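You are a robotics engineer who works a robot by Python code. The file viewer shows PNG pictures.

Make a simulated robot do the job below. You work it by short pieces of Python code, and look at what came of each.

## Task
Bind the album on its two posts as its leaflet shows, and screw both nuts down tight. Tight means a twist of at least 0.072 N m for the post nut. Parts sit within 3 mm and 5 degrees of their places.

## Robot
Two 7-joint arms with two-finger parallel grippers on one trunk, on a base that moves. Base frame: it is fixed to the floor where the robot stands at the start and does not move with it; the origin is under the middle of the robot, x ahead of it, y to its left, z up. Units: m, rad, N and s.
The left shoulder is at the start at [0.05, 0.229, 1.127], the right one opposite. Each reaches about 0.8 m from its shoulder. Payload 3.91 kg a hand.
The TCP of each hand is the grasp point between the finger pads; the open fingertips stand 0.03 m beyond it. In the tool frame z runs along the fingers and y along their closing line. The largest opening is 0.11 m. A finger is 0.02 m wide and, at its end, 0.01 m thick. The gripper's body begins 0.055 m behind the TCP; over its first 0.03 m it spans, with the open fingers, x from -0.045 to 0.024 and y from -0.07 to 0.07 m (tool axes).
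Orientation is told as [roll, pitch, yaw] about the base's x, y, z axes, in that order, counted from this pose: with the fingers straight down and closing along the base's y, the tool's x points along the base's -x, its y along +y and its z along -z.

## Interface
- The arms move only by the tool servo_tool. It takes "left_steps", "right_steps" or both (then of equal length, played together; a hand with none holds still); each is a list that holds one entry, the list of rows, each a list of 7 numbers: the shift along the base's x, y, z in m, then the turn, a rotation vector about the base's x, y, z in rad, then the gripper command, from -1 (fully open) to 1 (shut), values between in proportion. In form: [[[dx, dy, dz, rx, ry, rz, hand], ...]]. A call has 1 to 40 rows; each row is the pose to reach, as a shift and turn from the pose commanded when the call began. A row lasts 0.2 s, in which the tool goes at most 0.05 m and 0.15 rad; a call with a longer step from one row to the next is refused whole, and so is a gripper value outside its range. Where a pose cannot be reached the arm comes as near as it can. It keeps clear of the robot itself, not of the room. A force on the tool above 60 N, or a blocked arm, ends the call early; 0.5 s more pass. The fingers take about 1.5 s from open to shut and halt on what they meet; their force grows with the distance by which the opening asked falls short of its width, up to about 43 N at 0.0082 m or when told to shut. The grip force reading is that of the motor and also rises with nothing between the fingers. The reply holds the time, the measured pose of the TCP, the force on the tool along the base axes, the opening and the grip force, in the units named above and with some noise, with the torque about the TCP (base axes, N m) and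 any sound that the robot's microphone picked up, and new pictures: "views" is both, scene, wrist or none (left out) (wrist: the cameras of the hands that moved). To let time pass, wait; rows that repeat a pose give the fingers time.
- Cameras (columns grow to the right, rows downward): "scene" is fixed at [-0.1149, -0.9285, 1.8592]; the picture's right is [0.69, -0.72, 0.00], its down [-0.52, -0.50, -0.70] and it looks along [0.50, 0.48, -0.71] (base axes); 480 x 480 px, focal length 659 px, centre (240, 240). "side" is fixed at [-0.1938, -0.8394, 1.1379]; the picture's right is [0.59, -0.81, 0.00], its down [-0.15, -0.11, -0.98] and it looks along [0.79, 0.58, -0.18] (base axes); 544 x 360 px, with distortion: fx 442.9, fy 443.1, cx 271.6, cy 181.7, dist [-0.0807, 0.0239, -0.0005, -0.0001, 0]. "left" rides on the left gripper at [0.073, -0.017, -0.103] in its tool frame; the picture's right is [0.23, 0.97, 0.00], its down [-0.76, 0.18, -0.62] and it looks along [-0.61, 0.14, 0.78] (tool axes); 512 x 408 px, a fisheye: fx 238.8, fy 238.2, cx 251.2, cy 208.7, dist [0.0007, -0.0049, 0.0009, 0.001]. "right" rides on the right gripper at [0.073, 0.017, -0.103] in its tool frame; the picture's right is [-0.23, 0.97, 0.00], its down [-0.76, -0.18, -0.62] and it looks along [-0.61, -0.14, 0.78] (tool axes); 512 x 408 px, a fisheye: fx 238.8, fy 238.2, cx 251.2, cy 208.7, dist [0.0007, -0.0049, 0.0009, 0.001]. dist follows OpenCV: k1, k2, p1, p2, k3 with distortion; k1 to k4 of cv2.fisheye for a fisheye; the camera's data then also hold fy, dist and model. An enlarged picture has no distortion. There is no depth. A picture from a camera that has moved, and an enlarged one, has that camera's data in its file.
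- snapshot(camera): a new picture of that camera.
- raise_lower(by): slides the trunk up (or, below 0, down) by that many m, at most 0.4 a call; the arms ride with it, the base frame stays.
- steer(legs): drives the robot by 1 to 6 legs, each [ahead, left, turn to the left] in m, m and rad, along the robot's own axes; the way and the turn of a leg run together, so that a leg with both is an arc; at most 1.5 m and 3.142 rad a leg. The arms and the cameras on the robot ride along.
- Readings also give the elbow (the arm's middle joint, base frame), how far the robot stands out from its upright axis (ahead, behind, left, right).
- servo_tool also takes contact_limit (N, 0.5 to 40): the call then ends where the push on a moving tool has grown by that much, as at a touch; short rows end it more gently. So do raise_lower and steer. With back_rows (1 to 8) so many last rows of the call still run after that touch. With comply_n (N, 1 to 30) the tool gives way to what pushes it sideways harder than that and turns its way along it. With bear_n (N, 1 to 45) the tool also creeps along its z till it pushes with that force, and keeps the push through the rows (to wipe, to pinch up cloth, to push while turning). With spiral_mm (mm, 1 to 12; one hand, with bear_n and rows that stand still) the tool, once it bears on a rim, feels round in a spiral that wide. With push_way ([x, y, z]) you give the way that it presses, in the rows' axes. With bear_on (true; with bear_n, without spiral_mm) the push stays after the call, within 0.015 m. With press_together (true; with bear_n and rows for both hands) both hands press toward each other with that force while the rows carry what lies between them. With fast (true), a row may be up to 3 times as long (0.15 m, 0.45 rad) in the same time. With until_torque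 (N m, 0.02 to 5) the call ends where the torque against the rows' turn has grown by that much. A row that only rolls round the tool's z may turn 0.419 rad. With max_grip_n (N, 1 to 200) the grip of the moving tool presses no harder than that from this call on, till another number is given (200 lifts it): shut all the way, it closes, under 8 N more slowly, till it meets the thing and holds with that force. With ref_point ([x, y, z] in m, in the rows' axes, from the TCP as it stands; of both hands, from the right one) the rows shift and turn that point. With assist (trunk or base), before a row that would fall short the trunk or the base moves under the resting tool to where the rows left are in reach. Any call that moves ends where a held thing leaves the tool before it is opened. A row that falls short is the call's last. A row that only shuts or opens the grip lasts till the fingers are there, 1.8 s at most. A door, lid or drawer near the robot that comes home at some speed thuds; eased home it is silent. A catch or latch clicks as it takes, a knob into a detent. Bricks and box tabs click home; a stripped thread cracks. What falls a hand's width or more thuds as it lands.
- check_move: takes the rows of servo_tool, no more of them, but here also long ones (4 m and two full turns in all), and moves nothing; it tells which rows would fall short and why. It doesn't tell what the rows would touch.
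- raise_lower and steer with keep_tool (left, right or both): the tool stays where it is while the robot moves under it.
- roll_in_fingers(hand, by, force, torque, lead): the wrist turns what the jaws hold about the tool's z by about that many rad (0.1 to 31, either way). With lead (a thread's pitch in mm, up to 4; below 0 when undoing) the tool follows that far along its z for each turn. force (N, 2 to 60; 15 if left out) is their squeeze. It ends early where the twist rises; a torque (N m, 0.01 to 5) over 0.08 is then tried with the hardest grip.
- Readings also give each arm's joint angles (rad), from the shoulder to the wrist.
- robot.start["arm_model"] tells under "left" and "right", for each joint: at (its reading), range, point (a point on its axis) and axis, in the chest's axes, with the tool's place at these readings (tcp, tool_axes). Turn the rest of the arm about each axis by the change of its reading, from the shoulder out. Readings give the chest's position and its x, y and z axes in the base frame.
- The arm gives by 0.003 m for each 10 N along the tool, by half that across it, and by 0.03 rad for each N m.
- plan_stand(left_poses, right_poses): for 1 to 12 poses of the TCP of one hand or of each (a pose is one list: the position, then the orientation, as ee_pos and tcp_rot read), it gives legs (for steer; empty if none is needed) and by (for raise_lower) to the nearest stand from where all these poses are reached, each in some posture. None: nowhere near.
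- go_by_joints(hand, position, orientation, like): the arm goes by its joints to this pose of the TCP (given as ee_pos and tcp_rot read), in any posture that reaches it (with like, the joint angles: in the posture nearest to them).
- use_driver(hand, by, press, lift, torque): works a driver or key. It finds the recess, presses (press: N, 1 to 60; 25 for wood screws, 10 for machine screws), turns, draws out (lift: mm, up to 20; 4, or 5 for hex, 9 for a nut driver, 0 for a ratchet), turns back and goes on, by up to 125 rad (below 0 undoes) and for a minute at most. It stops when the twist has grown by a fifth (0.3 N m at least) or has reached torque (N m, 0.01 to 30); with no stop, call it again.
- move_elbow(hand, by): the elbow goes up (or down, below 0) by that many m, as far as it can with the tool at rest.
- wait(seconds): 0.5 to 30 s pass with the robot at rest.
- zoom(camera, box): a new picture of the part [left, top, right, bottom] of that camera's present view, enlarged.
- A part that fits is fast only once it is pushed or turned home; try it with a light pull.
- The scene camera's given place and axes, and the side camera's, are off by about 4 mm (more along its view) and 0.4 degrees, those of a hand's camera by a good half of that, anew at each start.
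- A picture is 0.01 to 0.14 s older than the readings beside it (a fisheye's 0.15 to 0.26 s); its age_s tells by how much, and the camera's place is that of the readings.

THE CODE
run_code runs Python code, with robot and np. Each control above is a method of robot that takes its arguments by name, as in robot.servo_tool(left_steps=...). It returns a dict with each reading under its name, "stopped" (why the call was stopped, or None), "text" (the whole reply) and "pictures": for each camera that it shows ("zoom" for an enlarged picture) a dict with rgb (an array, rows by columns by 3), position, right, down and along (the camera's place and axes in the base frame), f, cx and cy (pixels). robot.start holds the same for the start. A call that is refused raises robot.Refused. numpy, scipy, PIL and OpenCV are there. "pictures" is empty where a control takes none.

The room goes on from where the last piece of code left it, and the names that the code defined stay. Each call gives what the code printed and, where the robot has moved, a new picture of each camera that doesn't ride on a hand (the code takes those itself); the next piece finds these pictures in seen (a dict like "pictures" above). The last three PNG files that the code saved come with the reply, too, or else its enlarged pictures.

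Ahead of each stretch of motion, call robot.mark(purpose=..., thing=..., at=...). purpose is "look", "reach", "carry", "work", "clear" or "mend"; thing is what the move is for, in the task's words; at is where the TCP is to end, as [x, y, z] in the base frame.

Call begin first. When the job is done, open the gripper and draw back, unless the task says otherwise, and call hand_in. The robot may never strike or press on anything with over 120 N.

Request:
begin()

```text
The code runs in /workdir/runs/start0.
time: 0.0
left_ee_pos: [0.3502, -0.0386, 1.1278]
left_tcp_rot: [0.0, 0.0, 0.0]
left_ft_force: [-0.2, -0.1, 0.9]
left_wrist_torque: [0.0, 0.03, -0.01]
left_grip_width: 0.1099
left_grip_force: 0.0
left_joint angles: [1.874, 0.122, -1.283, 1.644, -1.232, 1.859, -1.527]
left_elbow: [0.3461, 0.2473, 1.227]
right_ee_pos: [0.1331, -0.4809, 1.1258]
right_tcp_rot: [-0.001, 0.0, 0.001]
right_ft_force: [0.3, -1.0, 0.4]
right_wrist_torque: [0.0, 0.01, 0.01]
right_grip_width: 0.1101
right_grip_force: 0.0
right_joint angles: [1.864, 0.112, 0.983, 2.154, 1.005, 1.834, 0.709]
right_elbow: [0.3387, -0.2805, 1.2261]
trunk travel left (down, up): [-0.347, 0.156]
robot x, y, heading: [0.001, -0.002, 0.002]
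stands out: [0.411, 0.295, 0.304, 0.55]
chest position: [0.0013, -0.0003, 1.1266]
chest axes: [[1.0, 0.0, 0.0], [0.0, 1.0, 0.0], [0.0, 0.0, 1.0]]
at 0 s; pictures: scene, side
```

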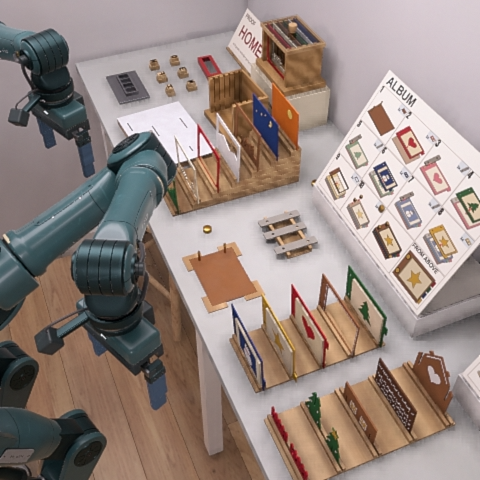

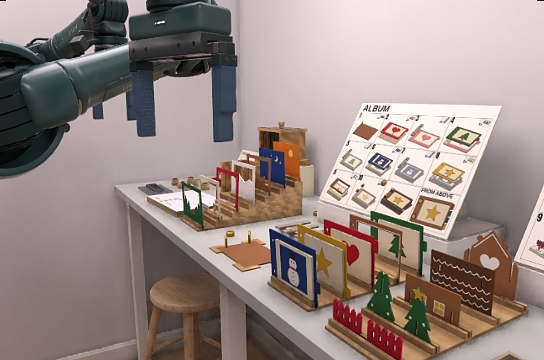

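```python
from PIL import Image
import cv2, json
def save(rgb,name):
    Image.fromarray(np.asarray(rgb).astype(np.uint8)).save(name)
r=robot.zoom(camera="scene",box=[310,60,480,320])
print(r['text'])
z=r['pictures']['zoom']; print({k:(v if k!='rgb' else v.shape) for k,v in z.items()})
save(z['rgb'],'a.png')
r=robot.zoom(camera="side",box=[315,90,510,250])
z=r['pictures']['zoom']; print({k:(v if k!='rgb' else v.shape) for k,v in z.items()})
save(z['rgb'],'b.png')
print(robot.start.keys())
print(robot.start['arm_model'])
```

```text
1.85 times; it has an f, cx and cy of its own
{'position': array([-0.1149, -0.9285,  1.8592]), 'right': array([ 0.6932, -0.7208,  0.    ]), 'down': array([-0.5152, -0.4955, -0.6993]), 'along': array([ 0.504 ,  0.4847, -0.7148]), 'f': 1217.3, 'cx': 36.9, 'cy': 332.3, 'age_s': 0.05, 'rgb': (480, 480, 3)}
{'position': array([-0.1938, -0.8394,  1.1379]), 'right': array([ 0.5907, -0.8069,  0.    ]), 'down': array([-0.1467, -0.1074, -0.9833]), 'along': array([ 0.7934,  0.5809, -0.1818]), 'f': 967.8, 'cx': -42.8, 'cy': 205.3, 'age_s': 0.052, 'rgb': (358, 544, 3)}
dict_keys(['stopped', 'text', 'time', 'left_ee_pos', 'left_tcp_rot', 'left_ft_force', 'left_wrist_torque', 'left_grip_width', 'left_grip_force', 'left_joint angles', 'left_elbow', 'right_ee_pos', 'right_tcp_rot', 'right_ft_force', 'right_wrist_torque', 'right_grip_width', 'right_grip_force', 'right_joint angles', 'right_elbow', 'trunk travel left (down, up)', 'robot x, y, heading', 'stands out', 'chest position', 'chest axes', 'pictures', 'arm_model'])
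{'left': {'at': [1.87536, 0.12235, -1.28299, 1.6434, -1.23168, 1.85808, -1.52664], 'range': [[-1.15192, 2.96706], [-0.40143, 2.56563], [-2.56563, 2.56563], [0.03491, 2.51327], [-2.86234, 2.86234], [-2.00713, 2.00713], [-3.00197, 3.00197]], 'point': [[0.05, 0.1646, 0.0], [0.05, 0.229, 0.0], [0.1381, 0.2404, 0.0277], [0.3441, 0.2478, 0.0984], [0.3589, 0.1569, 0.132], [0.3503, -0.0386, 0.1898], [0.3503, -0.0386, 0.1348]], 'axis': [[0.0, -1.0, 0.0], [-0.2998, 0.0, 0.954], [-0.9469, -0.122, -0.2976], [0.3205, -0.2817, -0.9044], [0.0423, 0.9581, -0.2834], [0.999, -0.0441, 0.0], [0.0, 0.0001, 1.0]], 'slides': [False, False, False, False, False, False, False], 'tcp': [0.3503, -0.0386, -0.0002], 'tool_axes': [[-1.0, -0.0001, 0.0], [-0.0001, 1.0, -0.0001], [0.0, -0.0001, -1.0]]}, 'right': {'at': [1.86436, 0.11118, 0.98245, 2.15409, 1.00583, 1.83504, 0.7093], 'range': [[-1.15192, 2.96706], [-0.40143, 2.56563], [-2.56563, 2.56563], [0.03491, 2.51327], [-2.86234, 2.86234], [-2.00713, 2.00713], [-3.00197, 3.00197]], 'point': [[0.05, -0.1646, 0.0], [0.05, -0.229, 0.0], [0.1385, -0.2393, 0.0267], [0.3399, -0.2799, 0.0992], [0.2828, -0.3512, 0.1348], [0.1336, -0.4796, 0.1884], [0.1335, -0.4797, 0.1334]], 'axis': [[0.0, -1.0, 0.0], [0.2894, 0.0, -0.9572], [0.9513, -0.1109, 0.2876], [0.1818, -0.5516, -0.8141], [-0.7317, -0.629, 0.2627], [0.6522, -0.7581, 0.0015], [-0.0002, -0.0022, -1.0]], 'slides': [False, False, False, False, False, False, False], 'tcp': [0.1335, -0.48, -0.0016], 'tool_axes': [[-1.0, -0.0011, 0.0002], [-0.0011, 1.0, -0.0022], [-0.0002, -0.0022, -1.0]]}}
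at 0 s; pictures: a.png, b.png
```

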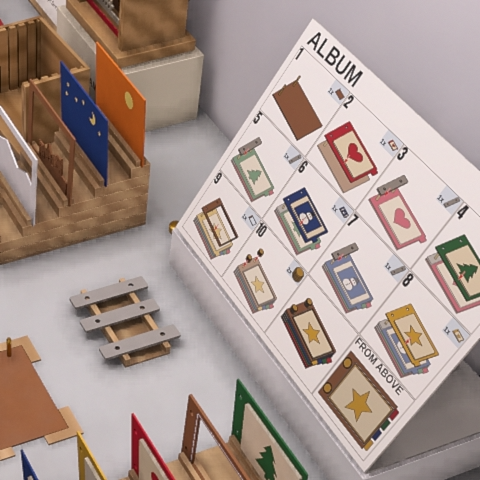

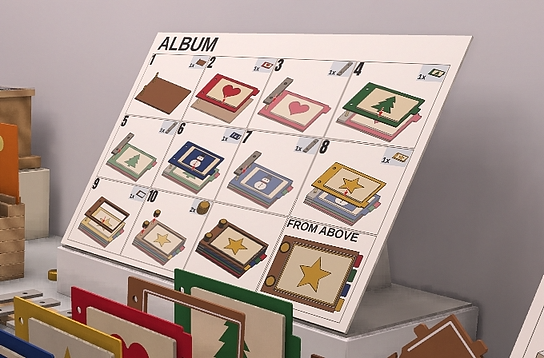

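```python
def zoom(cam,box,name=None,scale=1):
    r=robot.zoom(camera=cam,box=box)
    z=r['pictures']['zoom']
    if name:
        im=Image.fromarray(z['rgb'])
        if scale!=1: im=im.resize((int(im.width*scale),int(im.height*scale)),Image.LANCZOS)
        im.save(name)
    return z
def grid(zs,name,cols=2):
    H=max(z['rgb'].shape[0] for z in zs);W=max(z['rgb'].shape[1] for z in zs)
    rows=(len(zs)+cols-1)//cols
    out=np.zeros((rows*H,cols*W,3),np.uint8)
    for i,z in enumerate(zs):
        a=z['rgb'];out[(i//cols)*H:(i//cols)*H+a.shape[0],(i%cols)*W:(i%cols)*W+a.shape[1]]=a
    save(out,name)
zs=[zoom('side',b) for b in ([345,105,425,158],[420,105,505,161],[330,140,410,193],[400,145,490,204])]
grid(zs,'a.png')
zs=[zoom('side',b) for b in ([318,165,390,213],[380,175,470,235])]
grid(zs,'b.png')
zs=[zoom('scene',b) for b in ([350,85,430,165],[400,135,480,215],[315,140,395,220],[370,215,460,305])]
grid(zs,'c.png')
```

```text
at 0 s; pictures: a.png, b.png, c.png
```

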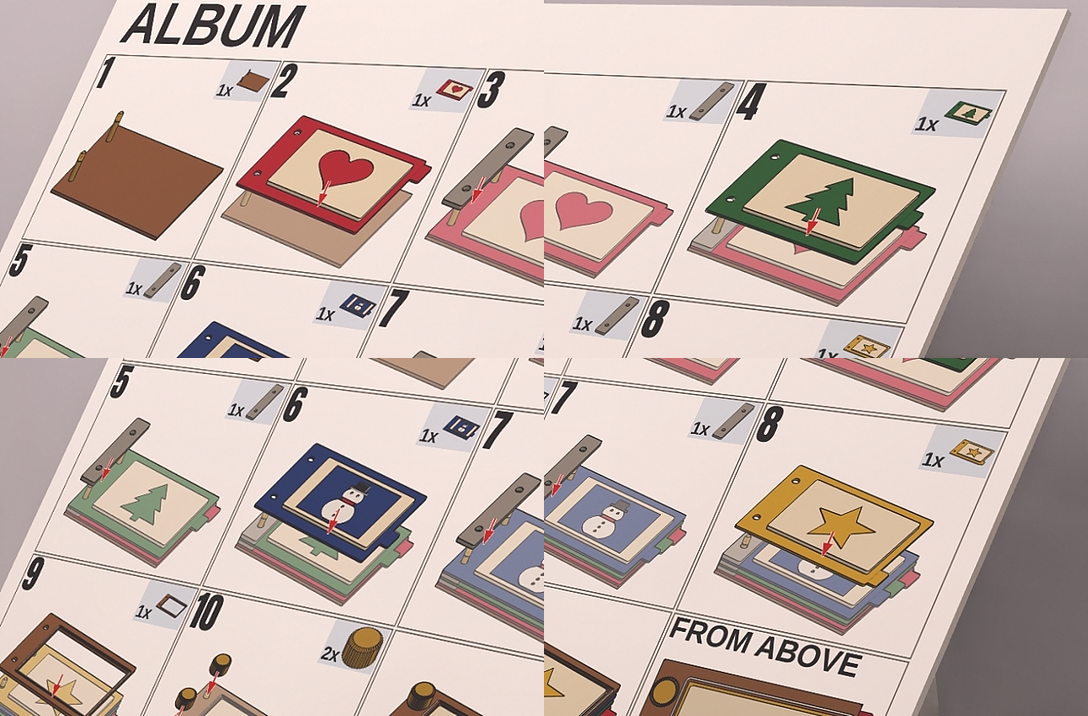

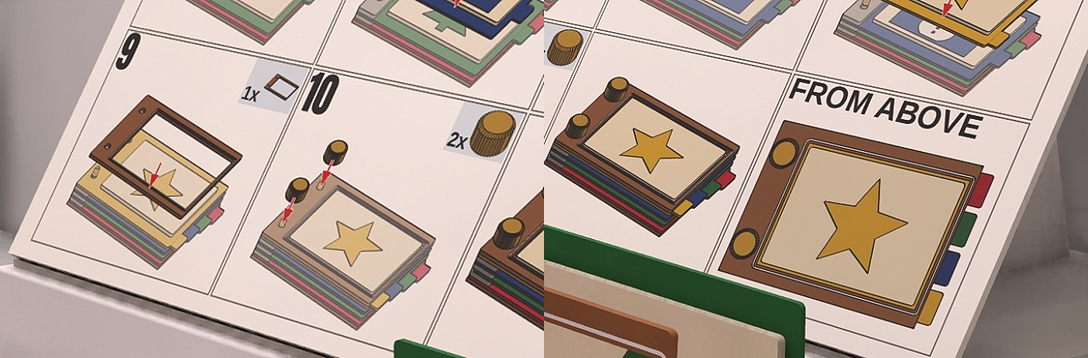

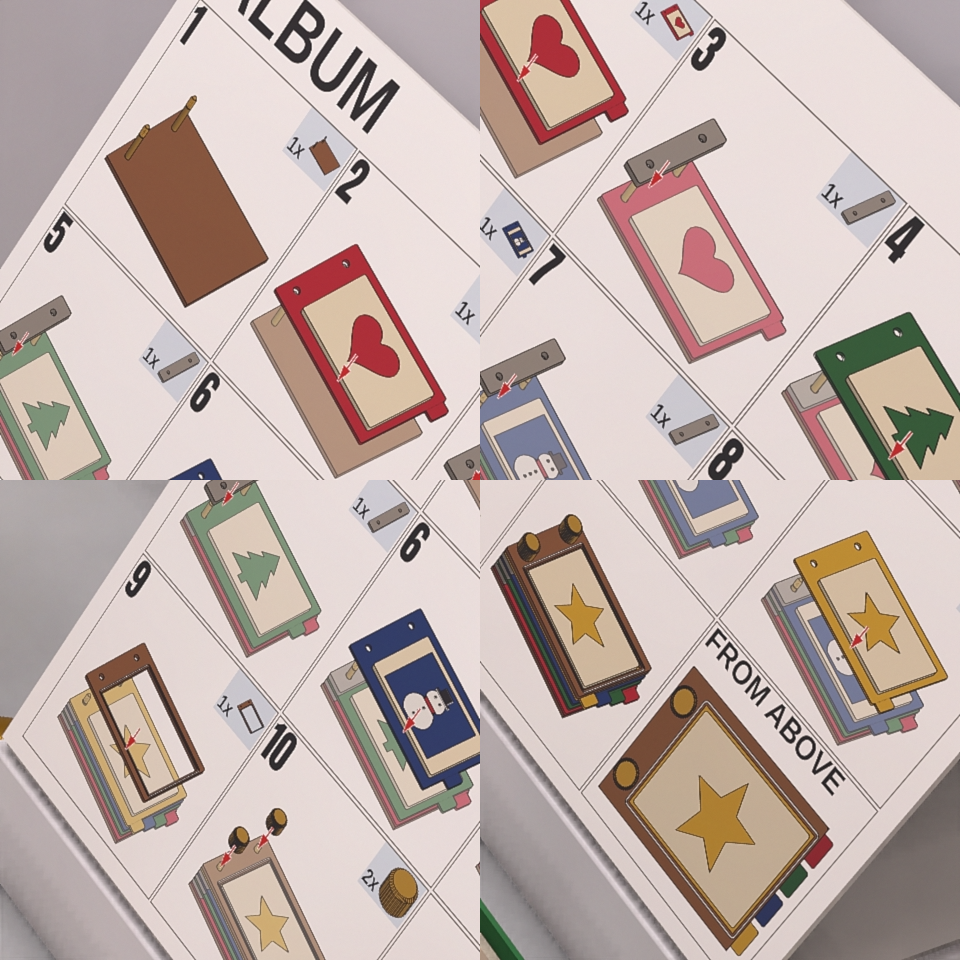

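```python
z1=zoom('scene',[165,185,405,425],'a.png',2)
z2=zoom('side',[190,190,440,355],'b.png',2)
zs=[zoom('scene',b) for b in ([175,225,270,320],[250,190,330,270],[220,285,330,395],[290,255,400,365])]
grid(zs,'c.png')
```

```text
at 0 s; pictures: a.png, b.png, c.png
```

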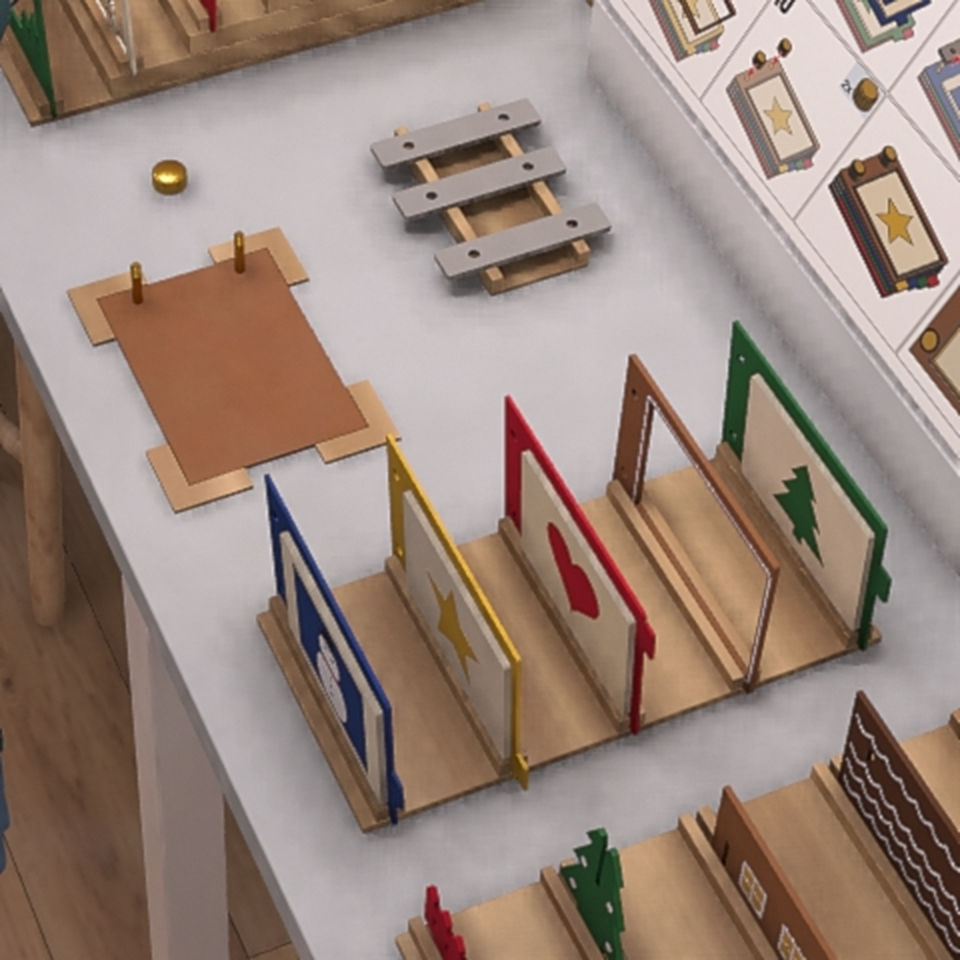

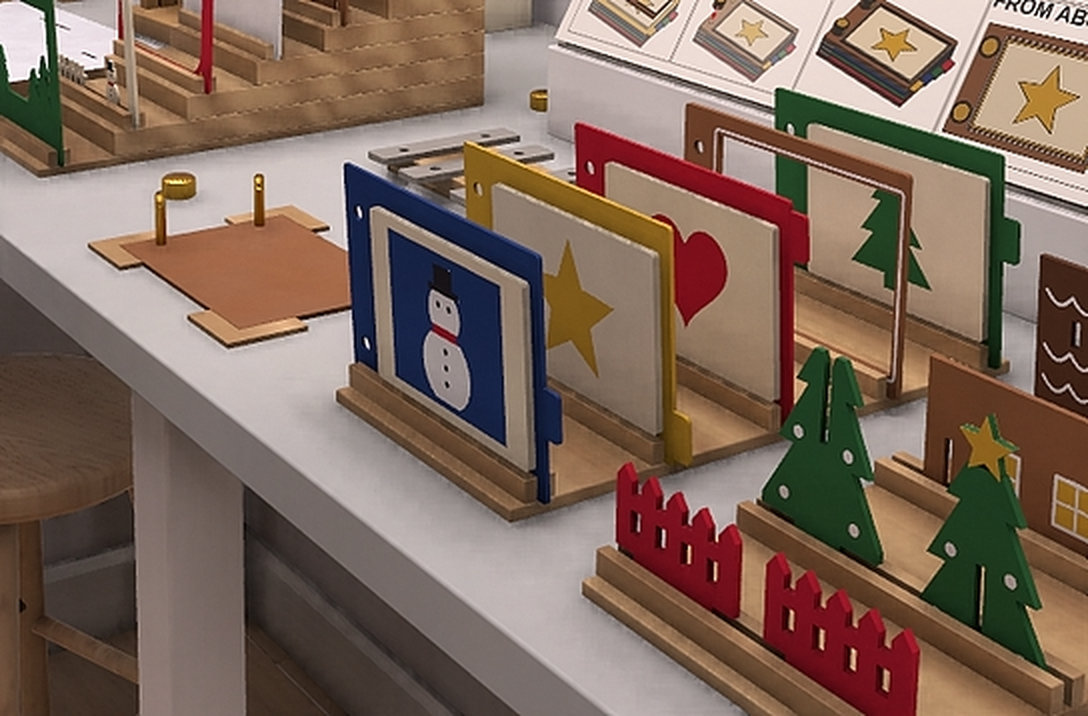

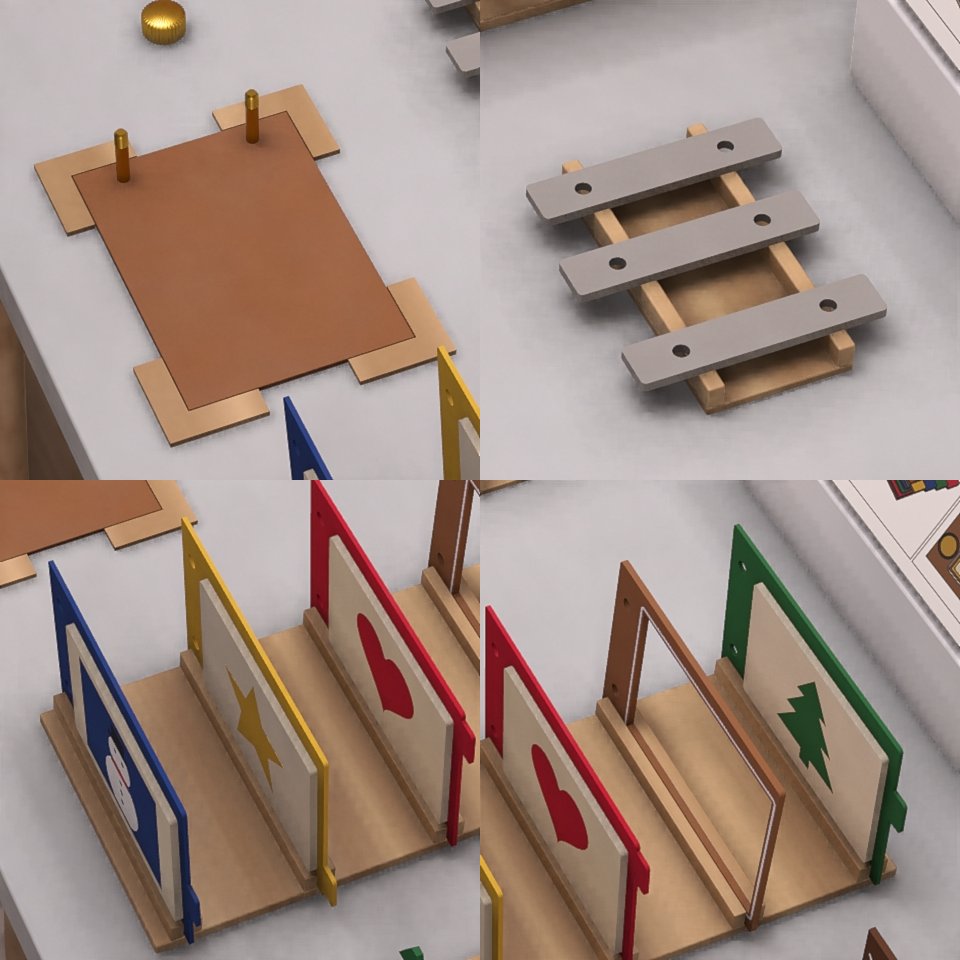

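```python
np.set_printoptions(precision=4,suppress=True,linewidth=150)
def ray(z,u,v):
    d=np.array(z['along'])+np.array(z['right'])*(u-z['cx'])/z['f']+np.array(z['down'])*(v-z['cy'])/z.get('fy',z['f'])
    return np.array(z['position'],float),d/np.linalg.norm(d)
def tri(*rays):
    A=np.zeros((3,3));b=np.zeros(3)
    for o,d in rays:
        M=np.eye(3)-np.outer(d,d);A+=M;b+=M@o
    p=np.linalg.solve(A,b)
    e=[np.linalg.norm(np.cross(p-o,d)) for o,d in rays]
    return p,np.array(e)
def onz(z,u,v,h):
    o,d=ray(z,u,v);return o+d*(h-o[2])/d[2]
def proj(z,p):
    q=np.array(p)-z['position']
    a=q@z['along'];return np.stack([z['cx']+z['f']*(q@z['right'])/a,z['cy']+z.get('fy',z['f'])*(q@z['down'])/a],-1)
Z={}
Z['s_base']=zoom('scene',[180,230,265,315],'a.png',2)
Z['d_base']=zoom('side',[203,222,293,281],'b.png',2)
Z['d_sp']=zoom('side',[260,195,350,254],'c.png',2)
```

```text
at 0 s; pictures: a.png, b.png, c.png
```

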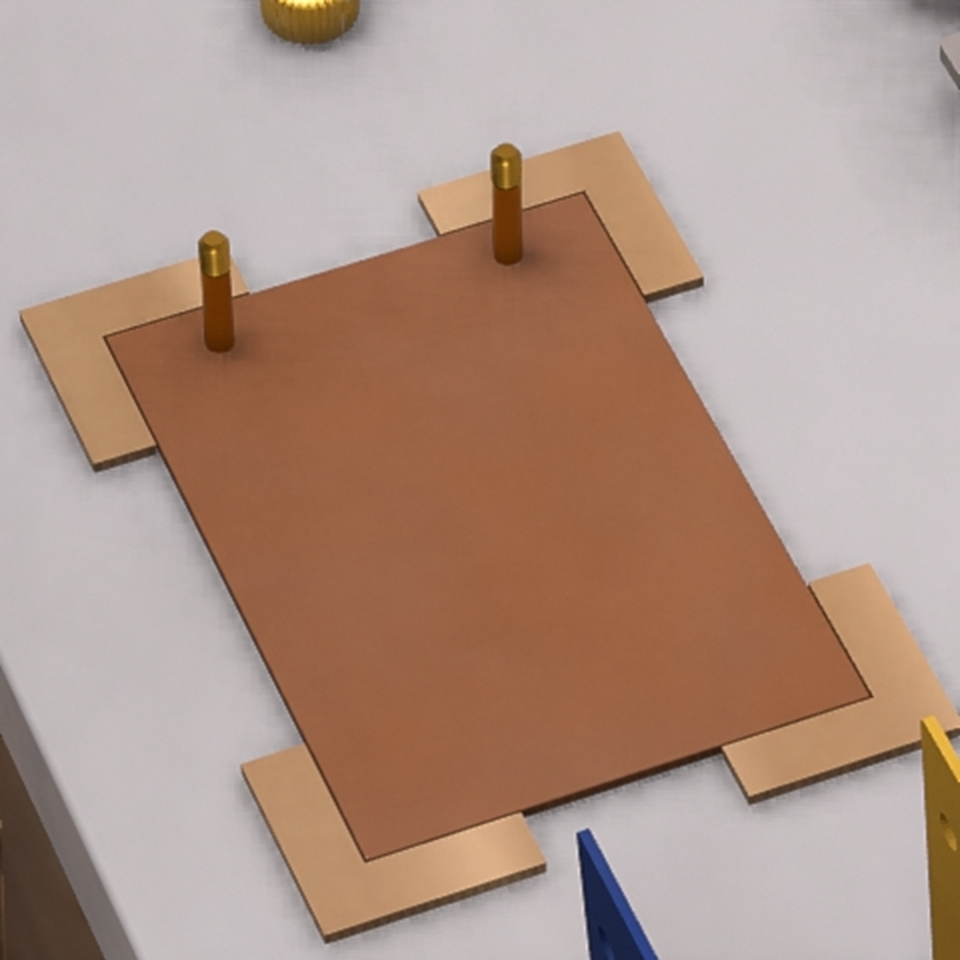

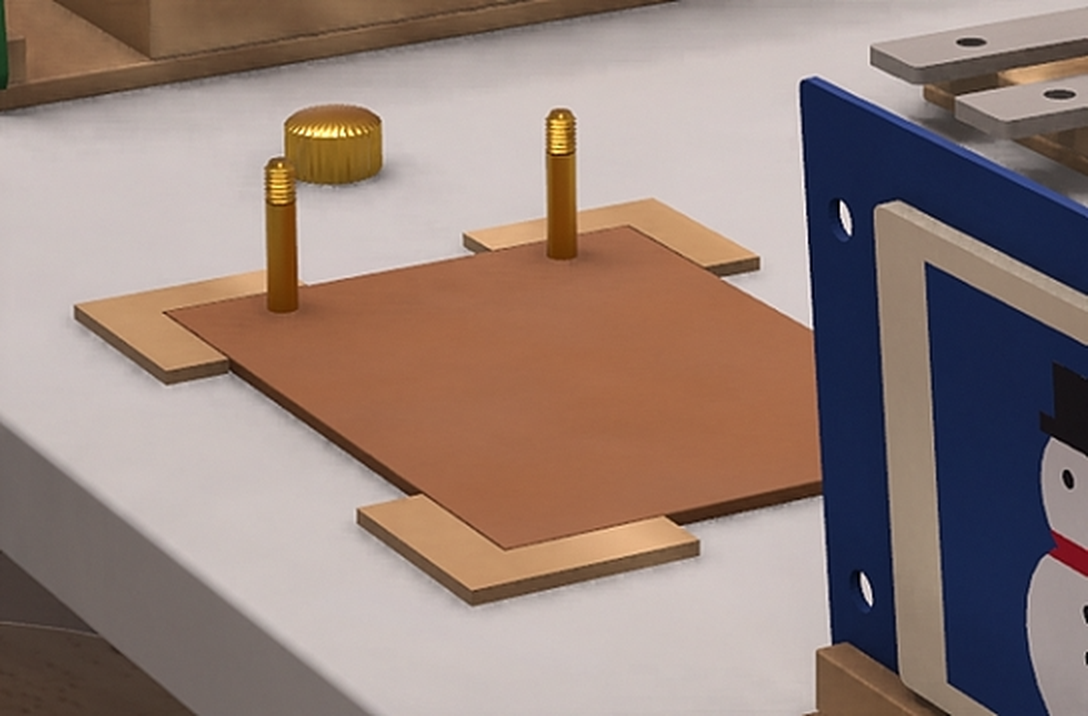

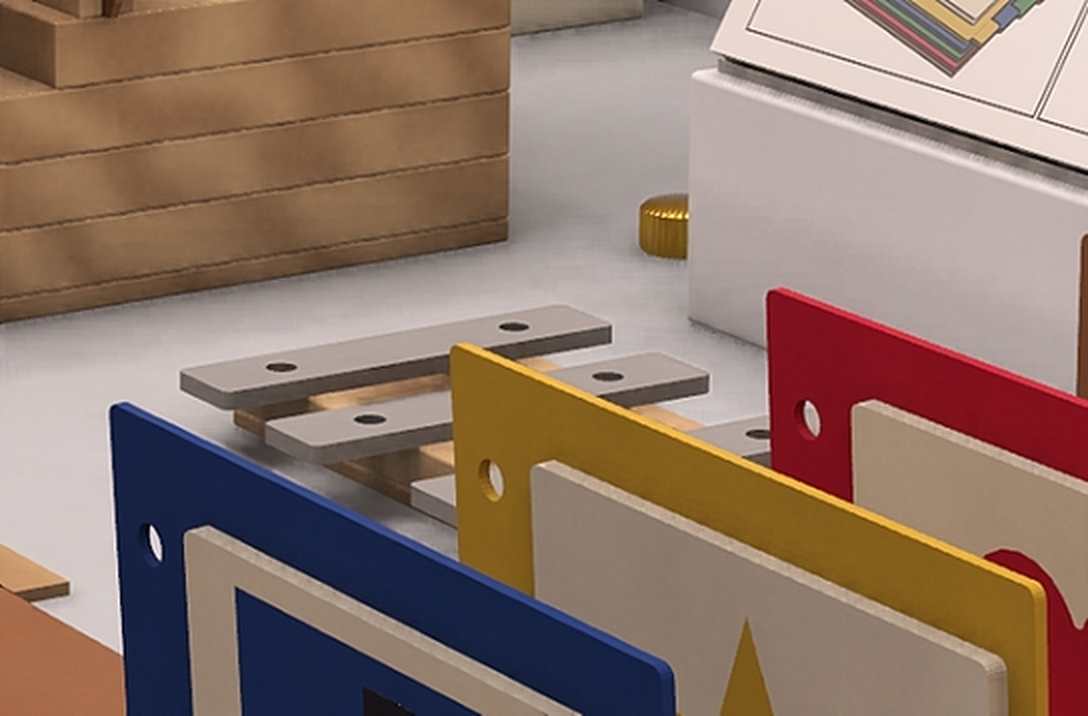

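```python
def R2(k,u,v,s=2): return ray(Z[k],(u+.5)/s-.5,(v+.5)/s-.5)
pairs={'c_nl':((105,338),(164,313)),'c_fl':((584,192),(627,225)),'c_nr':((366,861),(506,549)),
'p1b':((219,341),(283,307)),'p2b':((508,254),(562,255)),'p1t':((214,236),(279,159)),'p2t':((506,149),(561,110)),
'o_nl':((20,312),(74,306)),'o_fl':((619,131),(654,198)),'o_nr':((326,935),(473,590)),'o_nr_b':((326,942),(473,605)),'o2':((546,863),(700,541)),'o3':((242,765),(357,507)),'o4':((703,279),(760,258))}
P={}
for k,(a,b) in pairs.items():
    p,e=tri(R2('s_base',*a),R2('d_base',*b));P[k]=p;print(k,p,e)
print(np.linalg.norm(P['p1b']-P['p2b']),np.linalg.norm(P['c_nl']-P['c_fl']),np.linalg.norm(P['c_nl']-P['c_nr']))
Z['s_r1']=zoom('scene',[222,283,334,395],'a.png',2)
Z['s_r2']=zoom('scene',[285,260,395,370],'b.png',2)
Z['d_r1']=zoom('side',[262,215,412,314],'c.png',2)
```

```text
c_nl [ 0.5046 -0.1765  0.8089] [0.0028 0.0028]
c_fl [ 0.5956 -0.2156  0.8096] [0.0031 0.0031]
c_nr [ 0.4501 -0.3042  0.8091] [0.0023 0.0023]
p1b [ 0.519  -0.1933  0.8095] [0.0026 0.0026]
p2b [ 0.5735 -0.2168  0.8096] [0.0029 0.0029]
p1t [ 0.5194 -0.1929  0.8382] [0.0029 0.0029]
p2t [ 0.5736 -0.2168  0.8387] [0.0029 0.0029]
o_nl [ 0.498  -0.1596  0.8087] [0.0028 0.0028]
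o_fl [ 0.6123 -0.2091  0.8096] [0.0029 0.0029]
o_nr [ 0.4335 -0.311   0.8089] [0.0023 0.0023]
o_nr_b [ 0.4339 -0.3105  0.8061] [0.0022 0.0022]
o2 [ 0.4724 -0.3276  0.8088] [0.0023 0.0023]
o3 [ 0.4499 -0.272   0.8092] [0.0025 0.0025]
o4 [ 0.5952 -0.2484  0.8094] [0.0029 0.0029]
0.0593808484947393 0.09898887135014182 0.1388778083325933
at 0 s; pictures: a.png, b.png, c.png
```

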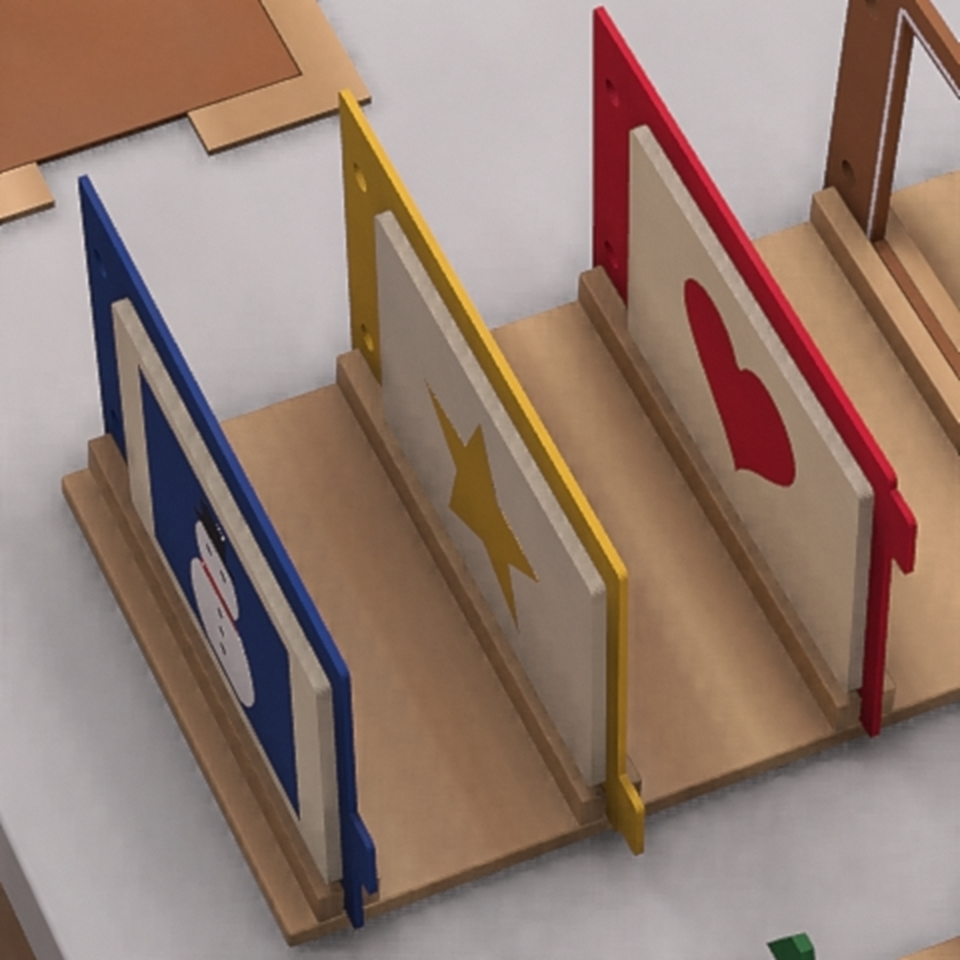

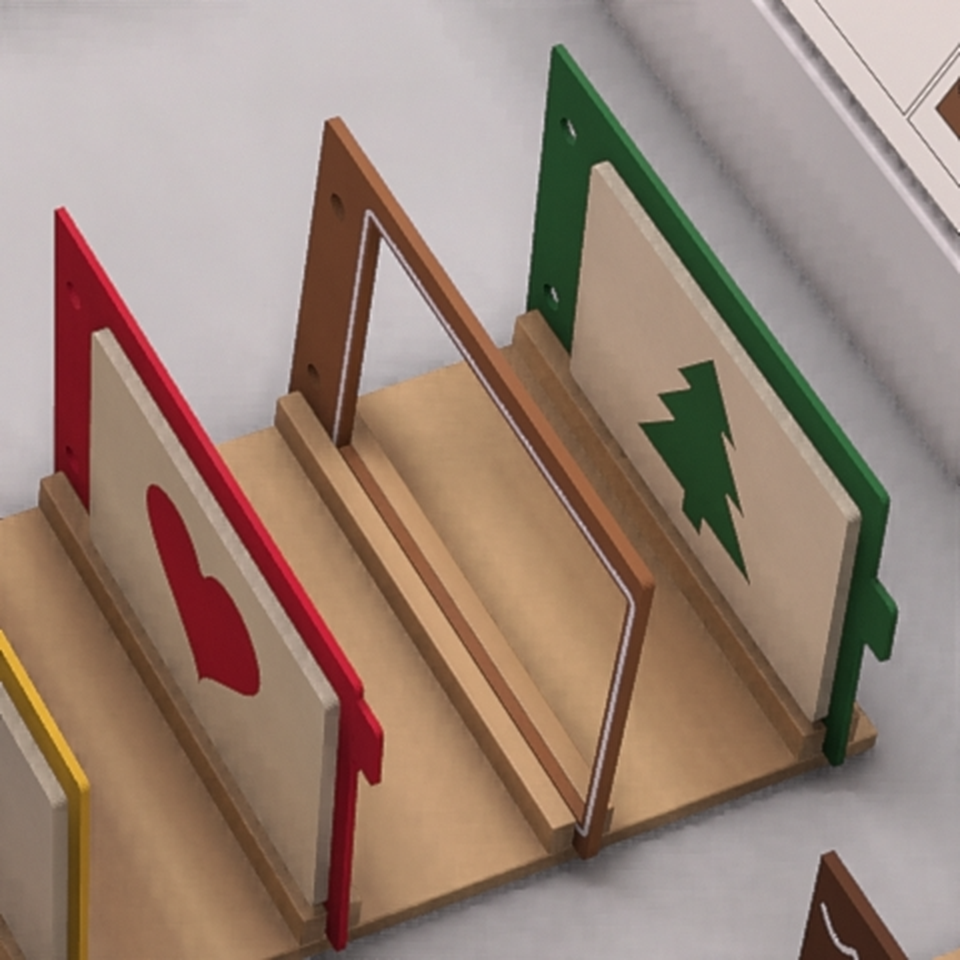

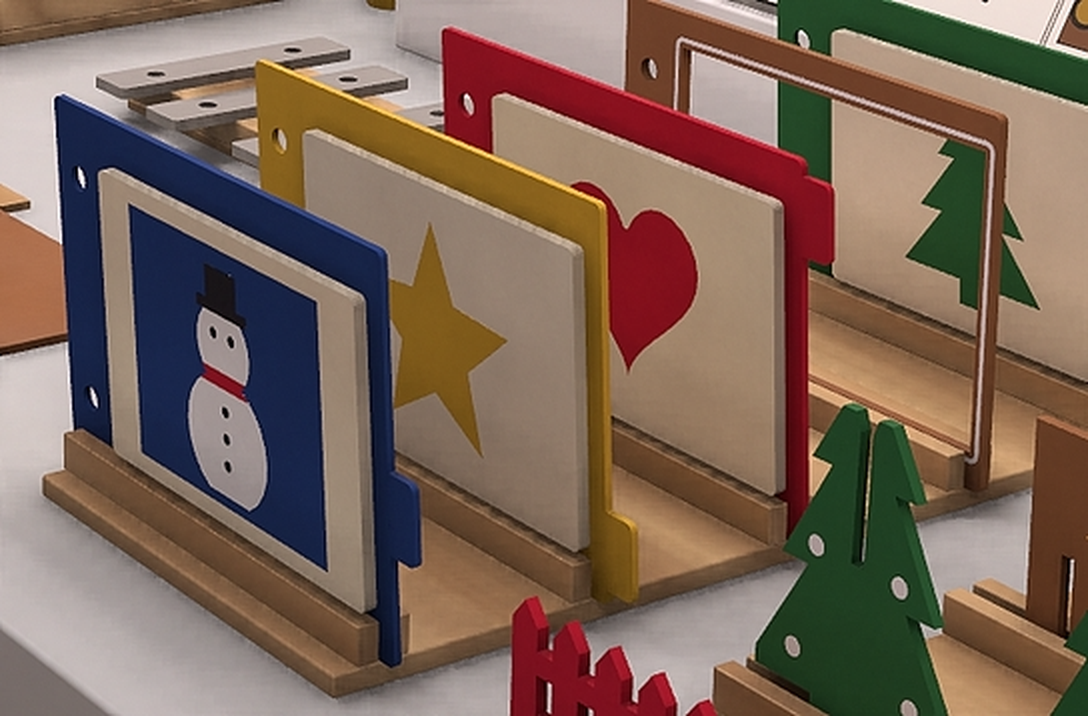

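```python
Z['d_r2']=zoom('side',[315,203,445,289],'a.png',2)
Z['s_sp']=zoom('scene',[245,175,330,260],'b.png',2)
Z['s_nut']=zoom('scene',[250,110,370,230],'c.png',2)
```

```text
at 0 s; pictures: a.png, b.png, c.png
```

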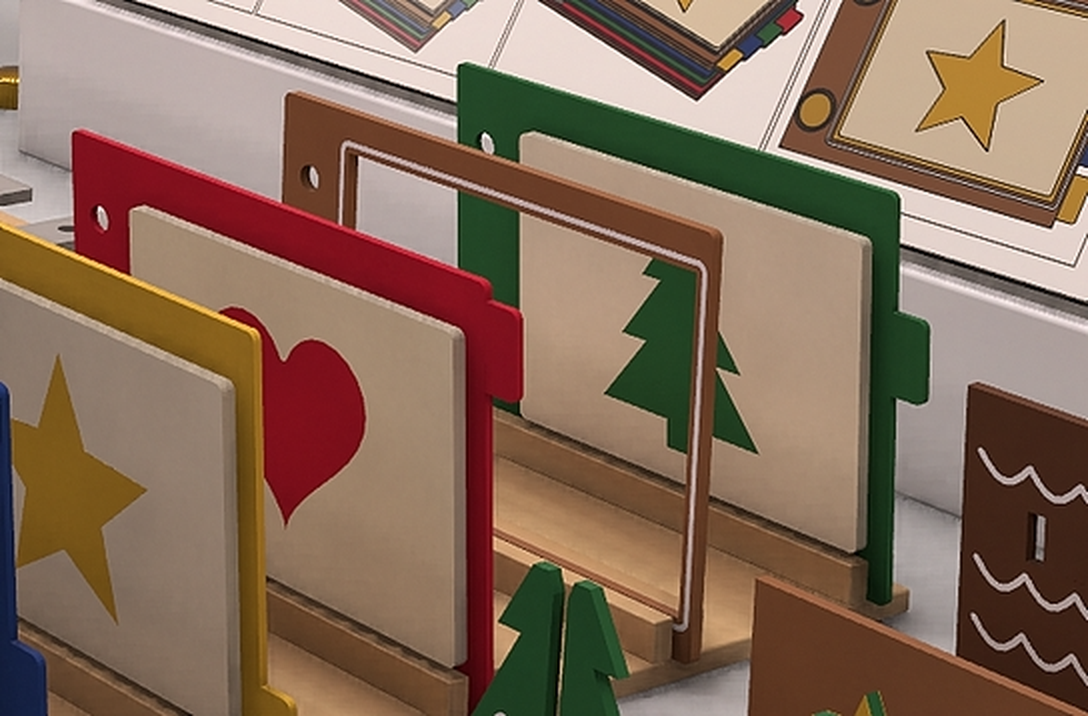

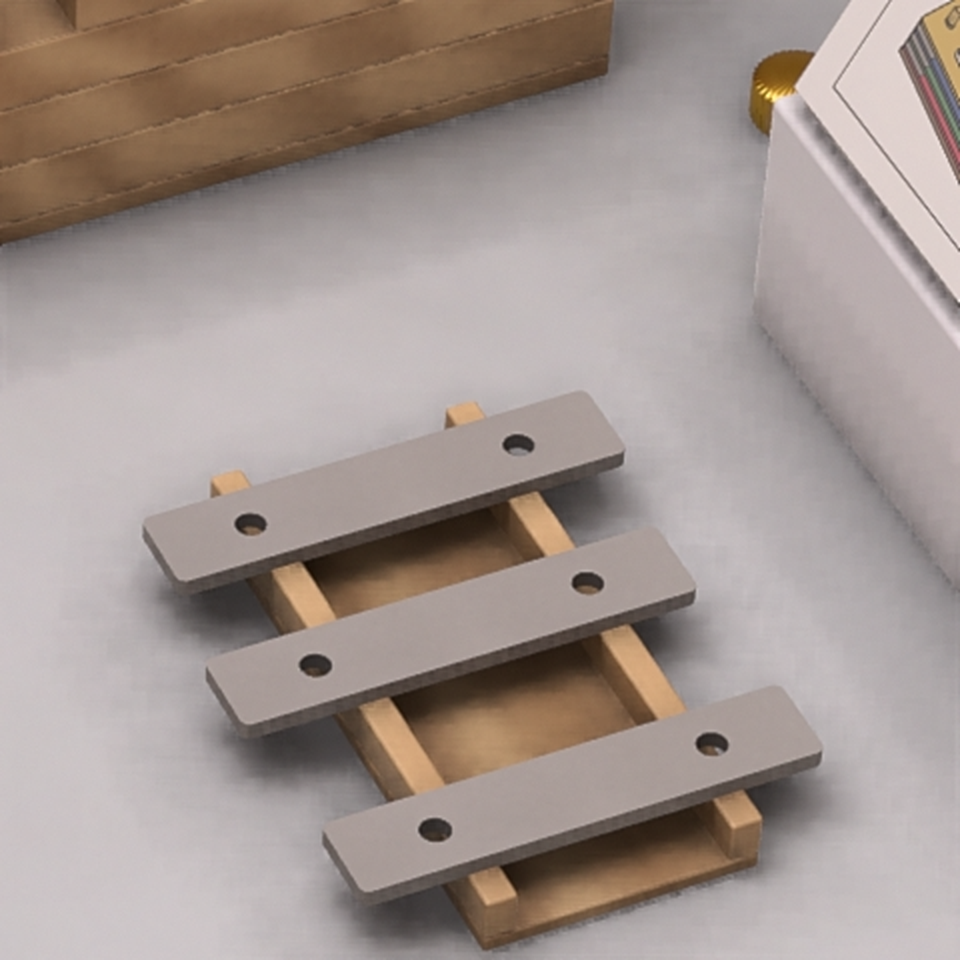

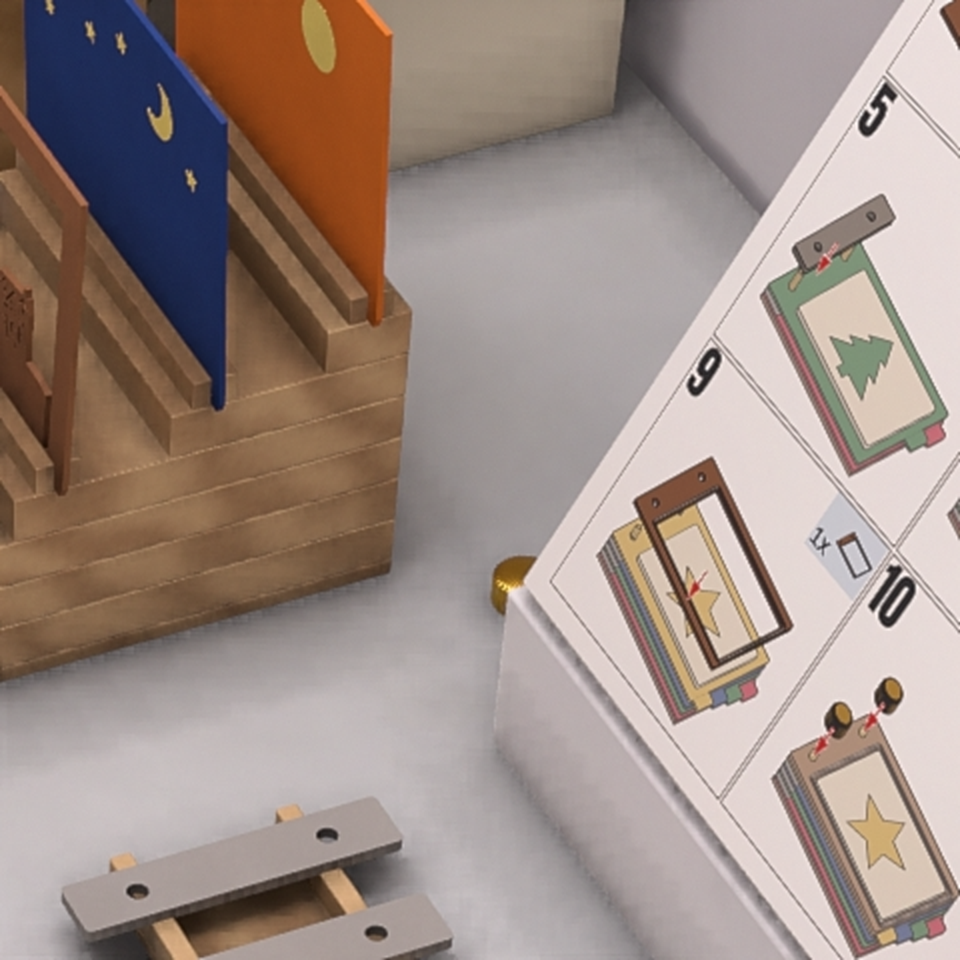

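```python
obs={}
for k,(a,b) in pairs.items(): obs[k]=[('s_base',)+a,('d_base',)+b]
obs.update({
'blue_tl':[('s_r1',84,177),('d_r1',60,95)],
'blue_tr':[('s_r1',344,672),('d_r1',384,248)],
'blue_br':[('s_r1',358,927),('d_r1',394,666)],
'blue_h1':[('s_r1',99,263),('d_r1',80,176)],
'yel_tl':[('s_r1',344,90),('d_r1',261,60)],
'yel_tr':[('s_r1',621,574),('d_r1',602,203)],
'yel_h1':[('s_r1',360,177),('d_r1',279,140)],
'red_tl':[('s_r1',599,6),('d_r1',448,27)],
'red_tr':[('s_r1',891,478),('d_r1',804,159)],
'red_h1':[('s_r1',612,92),('d_r1',466,104)],
'red_heart':[('s_r1',736,471),('d_r1',629,373)],
'star_top':[('s_r1',478,425),('d_r1',430,223)],
'br_tl':[('s_r2',332,117),('d_r2',293,92)],
'br_tr':[('s_r2',648,586),('d_r2',717,231)],
'br_br':[('s_r2',590,858),('d_r2',692,662)],
'br_h1':[('s_r2',337,204),('d_r2',311,177)],
'gr_tl':[('s_r2',558,44),('d_r2',464,62)],
'gr_tr':[('s_r2',884,498),('d_r2',897,192)],
'gr_br':[('s_r2',839,766),('d_r2',886,605)],
'gr_h1':[('s_r2',568,129),('d_r2',484,143)],
'tree_r':[('s_r2',749,583),('d_r2',760,454)],
'tree_l':[('s_r2',638,423),('d_r2',604,393)],
'rack_nr':[('s_r1',290,936),('d_r1',334,681)],
'rack_nl':[('s_r1',62,480),('d_r1',43,478)],
'rack_fr':[('s_r2',876,735),('d_r2',909,592)],
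'sp1_h1':[('s_sp',250,523),('d_sp',281,367)],
'sp1_h2':[('s_sp',518,444),('d_sp',513,327)],
'sp2_h1':[('s_sp',315,664),('d_sp',369,419)],
'sp2_h2':[('s_sp',587,583),('d_sp',607,376)],
'sp3_h2':[('s_sp',711,743),('d_sp',761,434)],
'stairs':[('s_sp',607,72),('d_sp',508,239)],
'box_b':[('s_sp',756,320),('d_sp',690,319)],
'box_t':[('s_sp',777,102),('d_sp',692,73)],
'leaf_bl':[('s_sp',796,86),('d_sp',711,50)],
'leaf_in':[('s_sp',834,90),('d_sp',747,29)],
})
for k,o in obs.items():
    p,e=tri(*[R2(*x) for x in o]);P[k]=p;print(k,p,e)
```

```text
c_nl [ 0.5046 -0.1765  0.8089] [0.0028 0.0028]
c_fl [ 0.5956 -0.2156  0.8096] [0.0031 0.0031]
c_nr [ 0.4501 -0.3042  0.8091] [0.0023 0.0023]
p1b [ 0.519  -0.1933  0.8095] [0.0026 0.0026]
p2b [ 0.5735 -0.2168  0.8096] [0.0029 0.0029]
p1t [ 0.5194 -0.1929  0.8382] [0.0029 0.0029]
p2t [ 0.5736 -0.2168  0.8387] [0.0029 0.0029]
o_nl [ 0.498  -0.1596  0.8087] [0.0028 0.0028]
o_fl [ 0.6123 -0.2091  0.8096] [0.0029 0.0029]
o_nr [ 0.4335 -0.311   0.8089] [0.0023 0.0023]
o_nr_b [ 0.4339 -0.3105  0.8061] [0.0022 0.0022]
o2 [ 0.4724 -0.3276  0.8088] [0.0023 0.0023]
o3 [ 0.4499 -0.272   0.8092] [0.0025 0.0025]
o4 [ 0.5952 -0.2484  0.8094] [0.0029 0.0029]
blue_tl [ 0.4246 -0.3855  0.9104] [0.0023 0.0023]
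blue_tr [ 0.3705 -0.5117  0.9112] [0.0017 0.0017]
blue_br [ 0.3759 -0.5135  0.8124] [0.0021 0.0021]
blue_h1 [ 0.4206 -0.3942  0.8918] [0.0019 0.0019]
yel_tl [ 0.4811 -0.4094  0.9106] [0.0023 0.0023]
yel_tr [ 0.4267 -0.5357  0.9108] [0.002 0.002]
yel_h1 [ 0.4775 -0.4178  0.8911] [0.0025 0.0025]
red_tl [ 0.5376 -0.4337  0.911 ] [0.0025 0.0025]
red_tr [ 0.4828 -0.5601  0.9113] [0.0022 0.0022]
red_h1 [ 0.534  -0.4419  0.8915] [0.0026 0.0026]
red_heart [ 0.5067 -0.5057  0.8379] [0.0024 0.0024]
star_top [ 0.4466 -0.4804  0.8895] [0.0021 0.0021]
br_tl [ 0.5986 -0.4597  0.9111] [0.0026 0.0026]
br_tr [ 0.5435 -0.5866  0.9117] [0.0027 0.0027]
br_br [ 0.5443 -0.5861  0.8132] [0.0028 0.0028]
br_h1 [ 0.594  -0.4673  0.8918] [0.0024 0.0024]
gr_tl [ 0.6501 -0.4822  0.9115] [0.0028 0.0028]
gr_tr [ 0.5955 -0.6083  0.9118] [0.0026 0.0026]
gr_br [ 0.6016 -0.6106  0.8131] [0.0031 0.0031]
gr_h1 [ 0.6466 -0.4902  0.8923] [0.0031 0.0031]
tree_r [ 0.6098 -0.5765  0.8395] [0.0025 0.0025]
tree_l [ 0.6286 -0.5316  0.8397] [0.003 0.003]
rack_nr [ 0.3653 -0.5041  0.8104] [0.0018 0.0018]
rack_nl [ 0.4151 -0.3868  0.8112] [0.0022 0.0022]
rack_fr [ 0.6148 -0.6115  0.8121] [0.0029 0.0029]
sp1_h1 [ 0.6979 -0.2273  0.8252] [0.0033 0.0033]
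sp1_h2 [ 0.7523 -0.2507  0.8253] [0.0035 0.0035]
sp2_h1 [ 0.6773 -0.2632  0.8251] [0.0033 0.0033]
sp2_h2 [ 0.7313 -0.287   0.8255] [0.0034 0.0034]
sp3_h2 [ 0.7146 -0.3331  0.8253] [0.0032 0.0032]
stairs [ 0.8681 -0.1768  0.8088] [0.0039 0.0039]
box_b [ 0.828  -0.2513  0.8101] [0.0041 0.0041]
box_t [ 0.8308 -0.2488  0.8666] [0.004 0.004]
leaf_bl [ 0.8321 -0.2526  0.8722] [0.0037 0.0037]
leaf_in [ 0.8301 -0.2632  0.8788] [0.0039 0.0039]
at 0 s; pictures: none, as the robot has not moved
```

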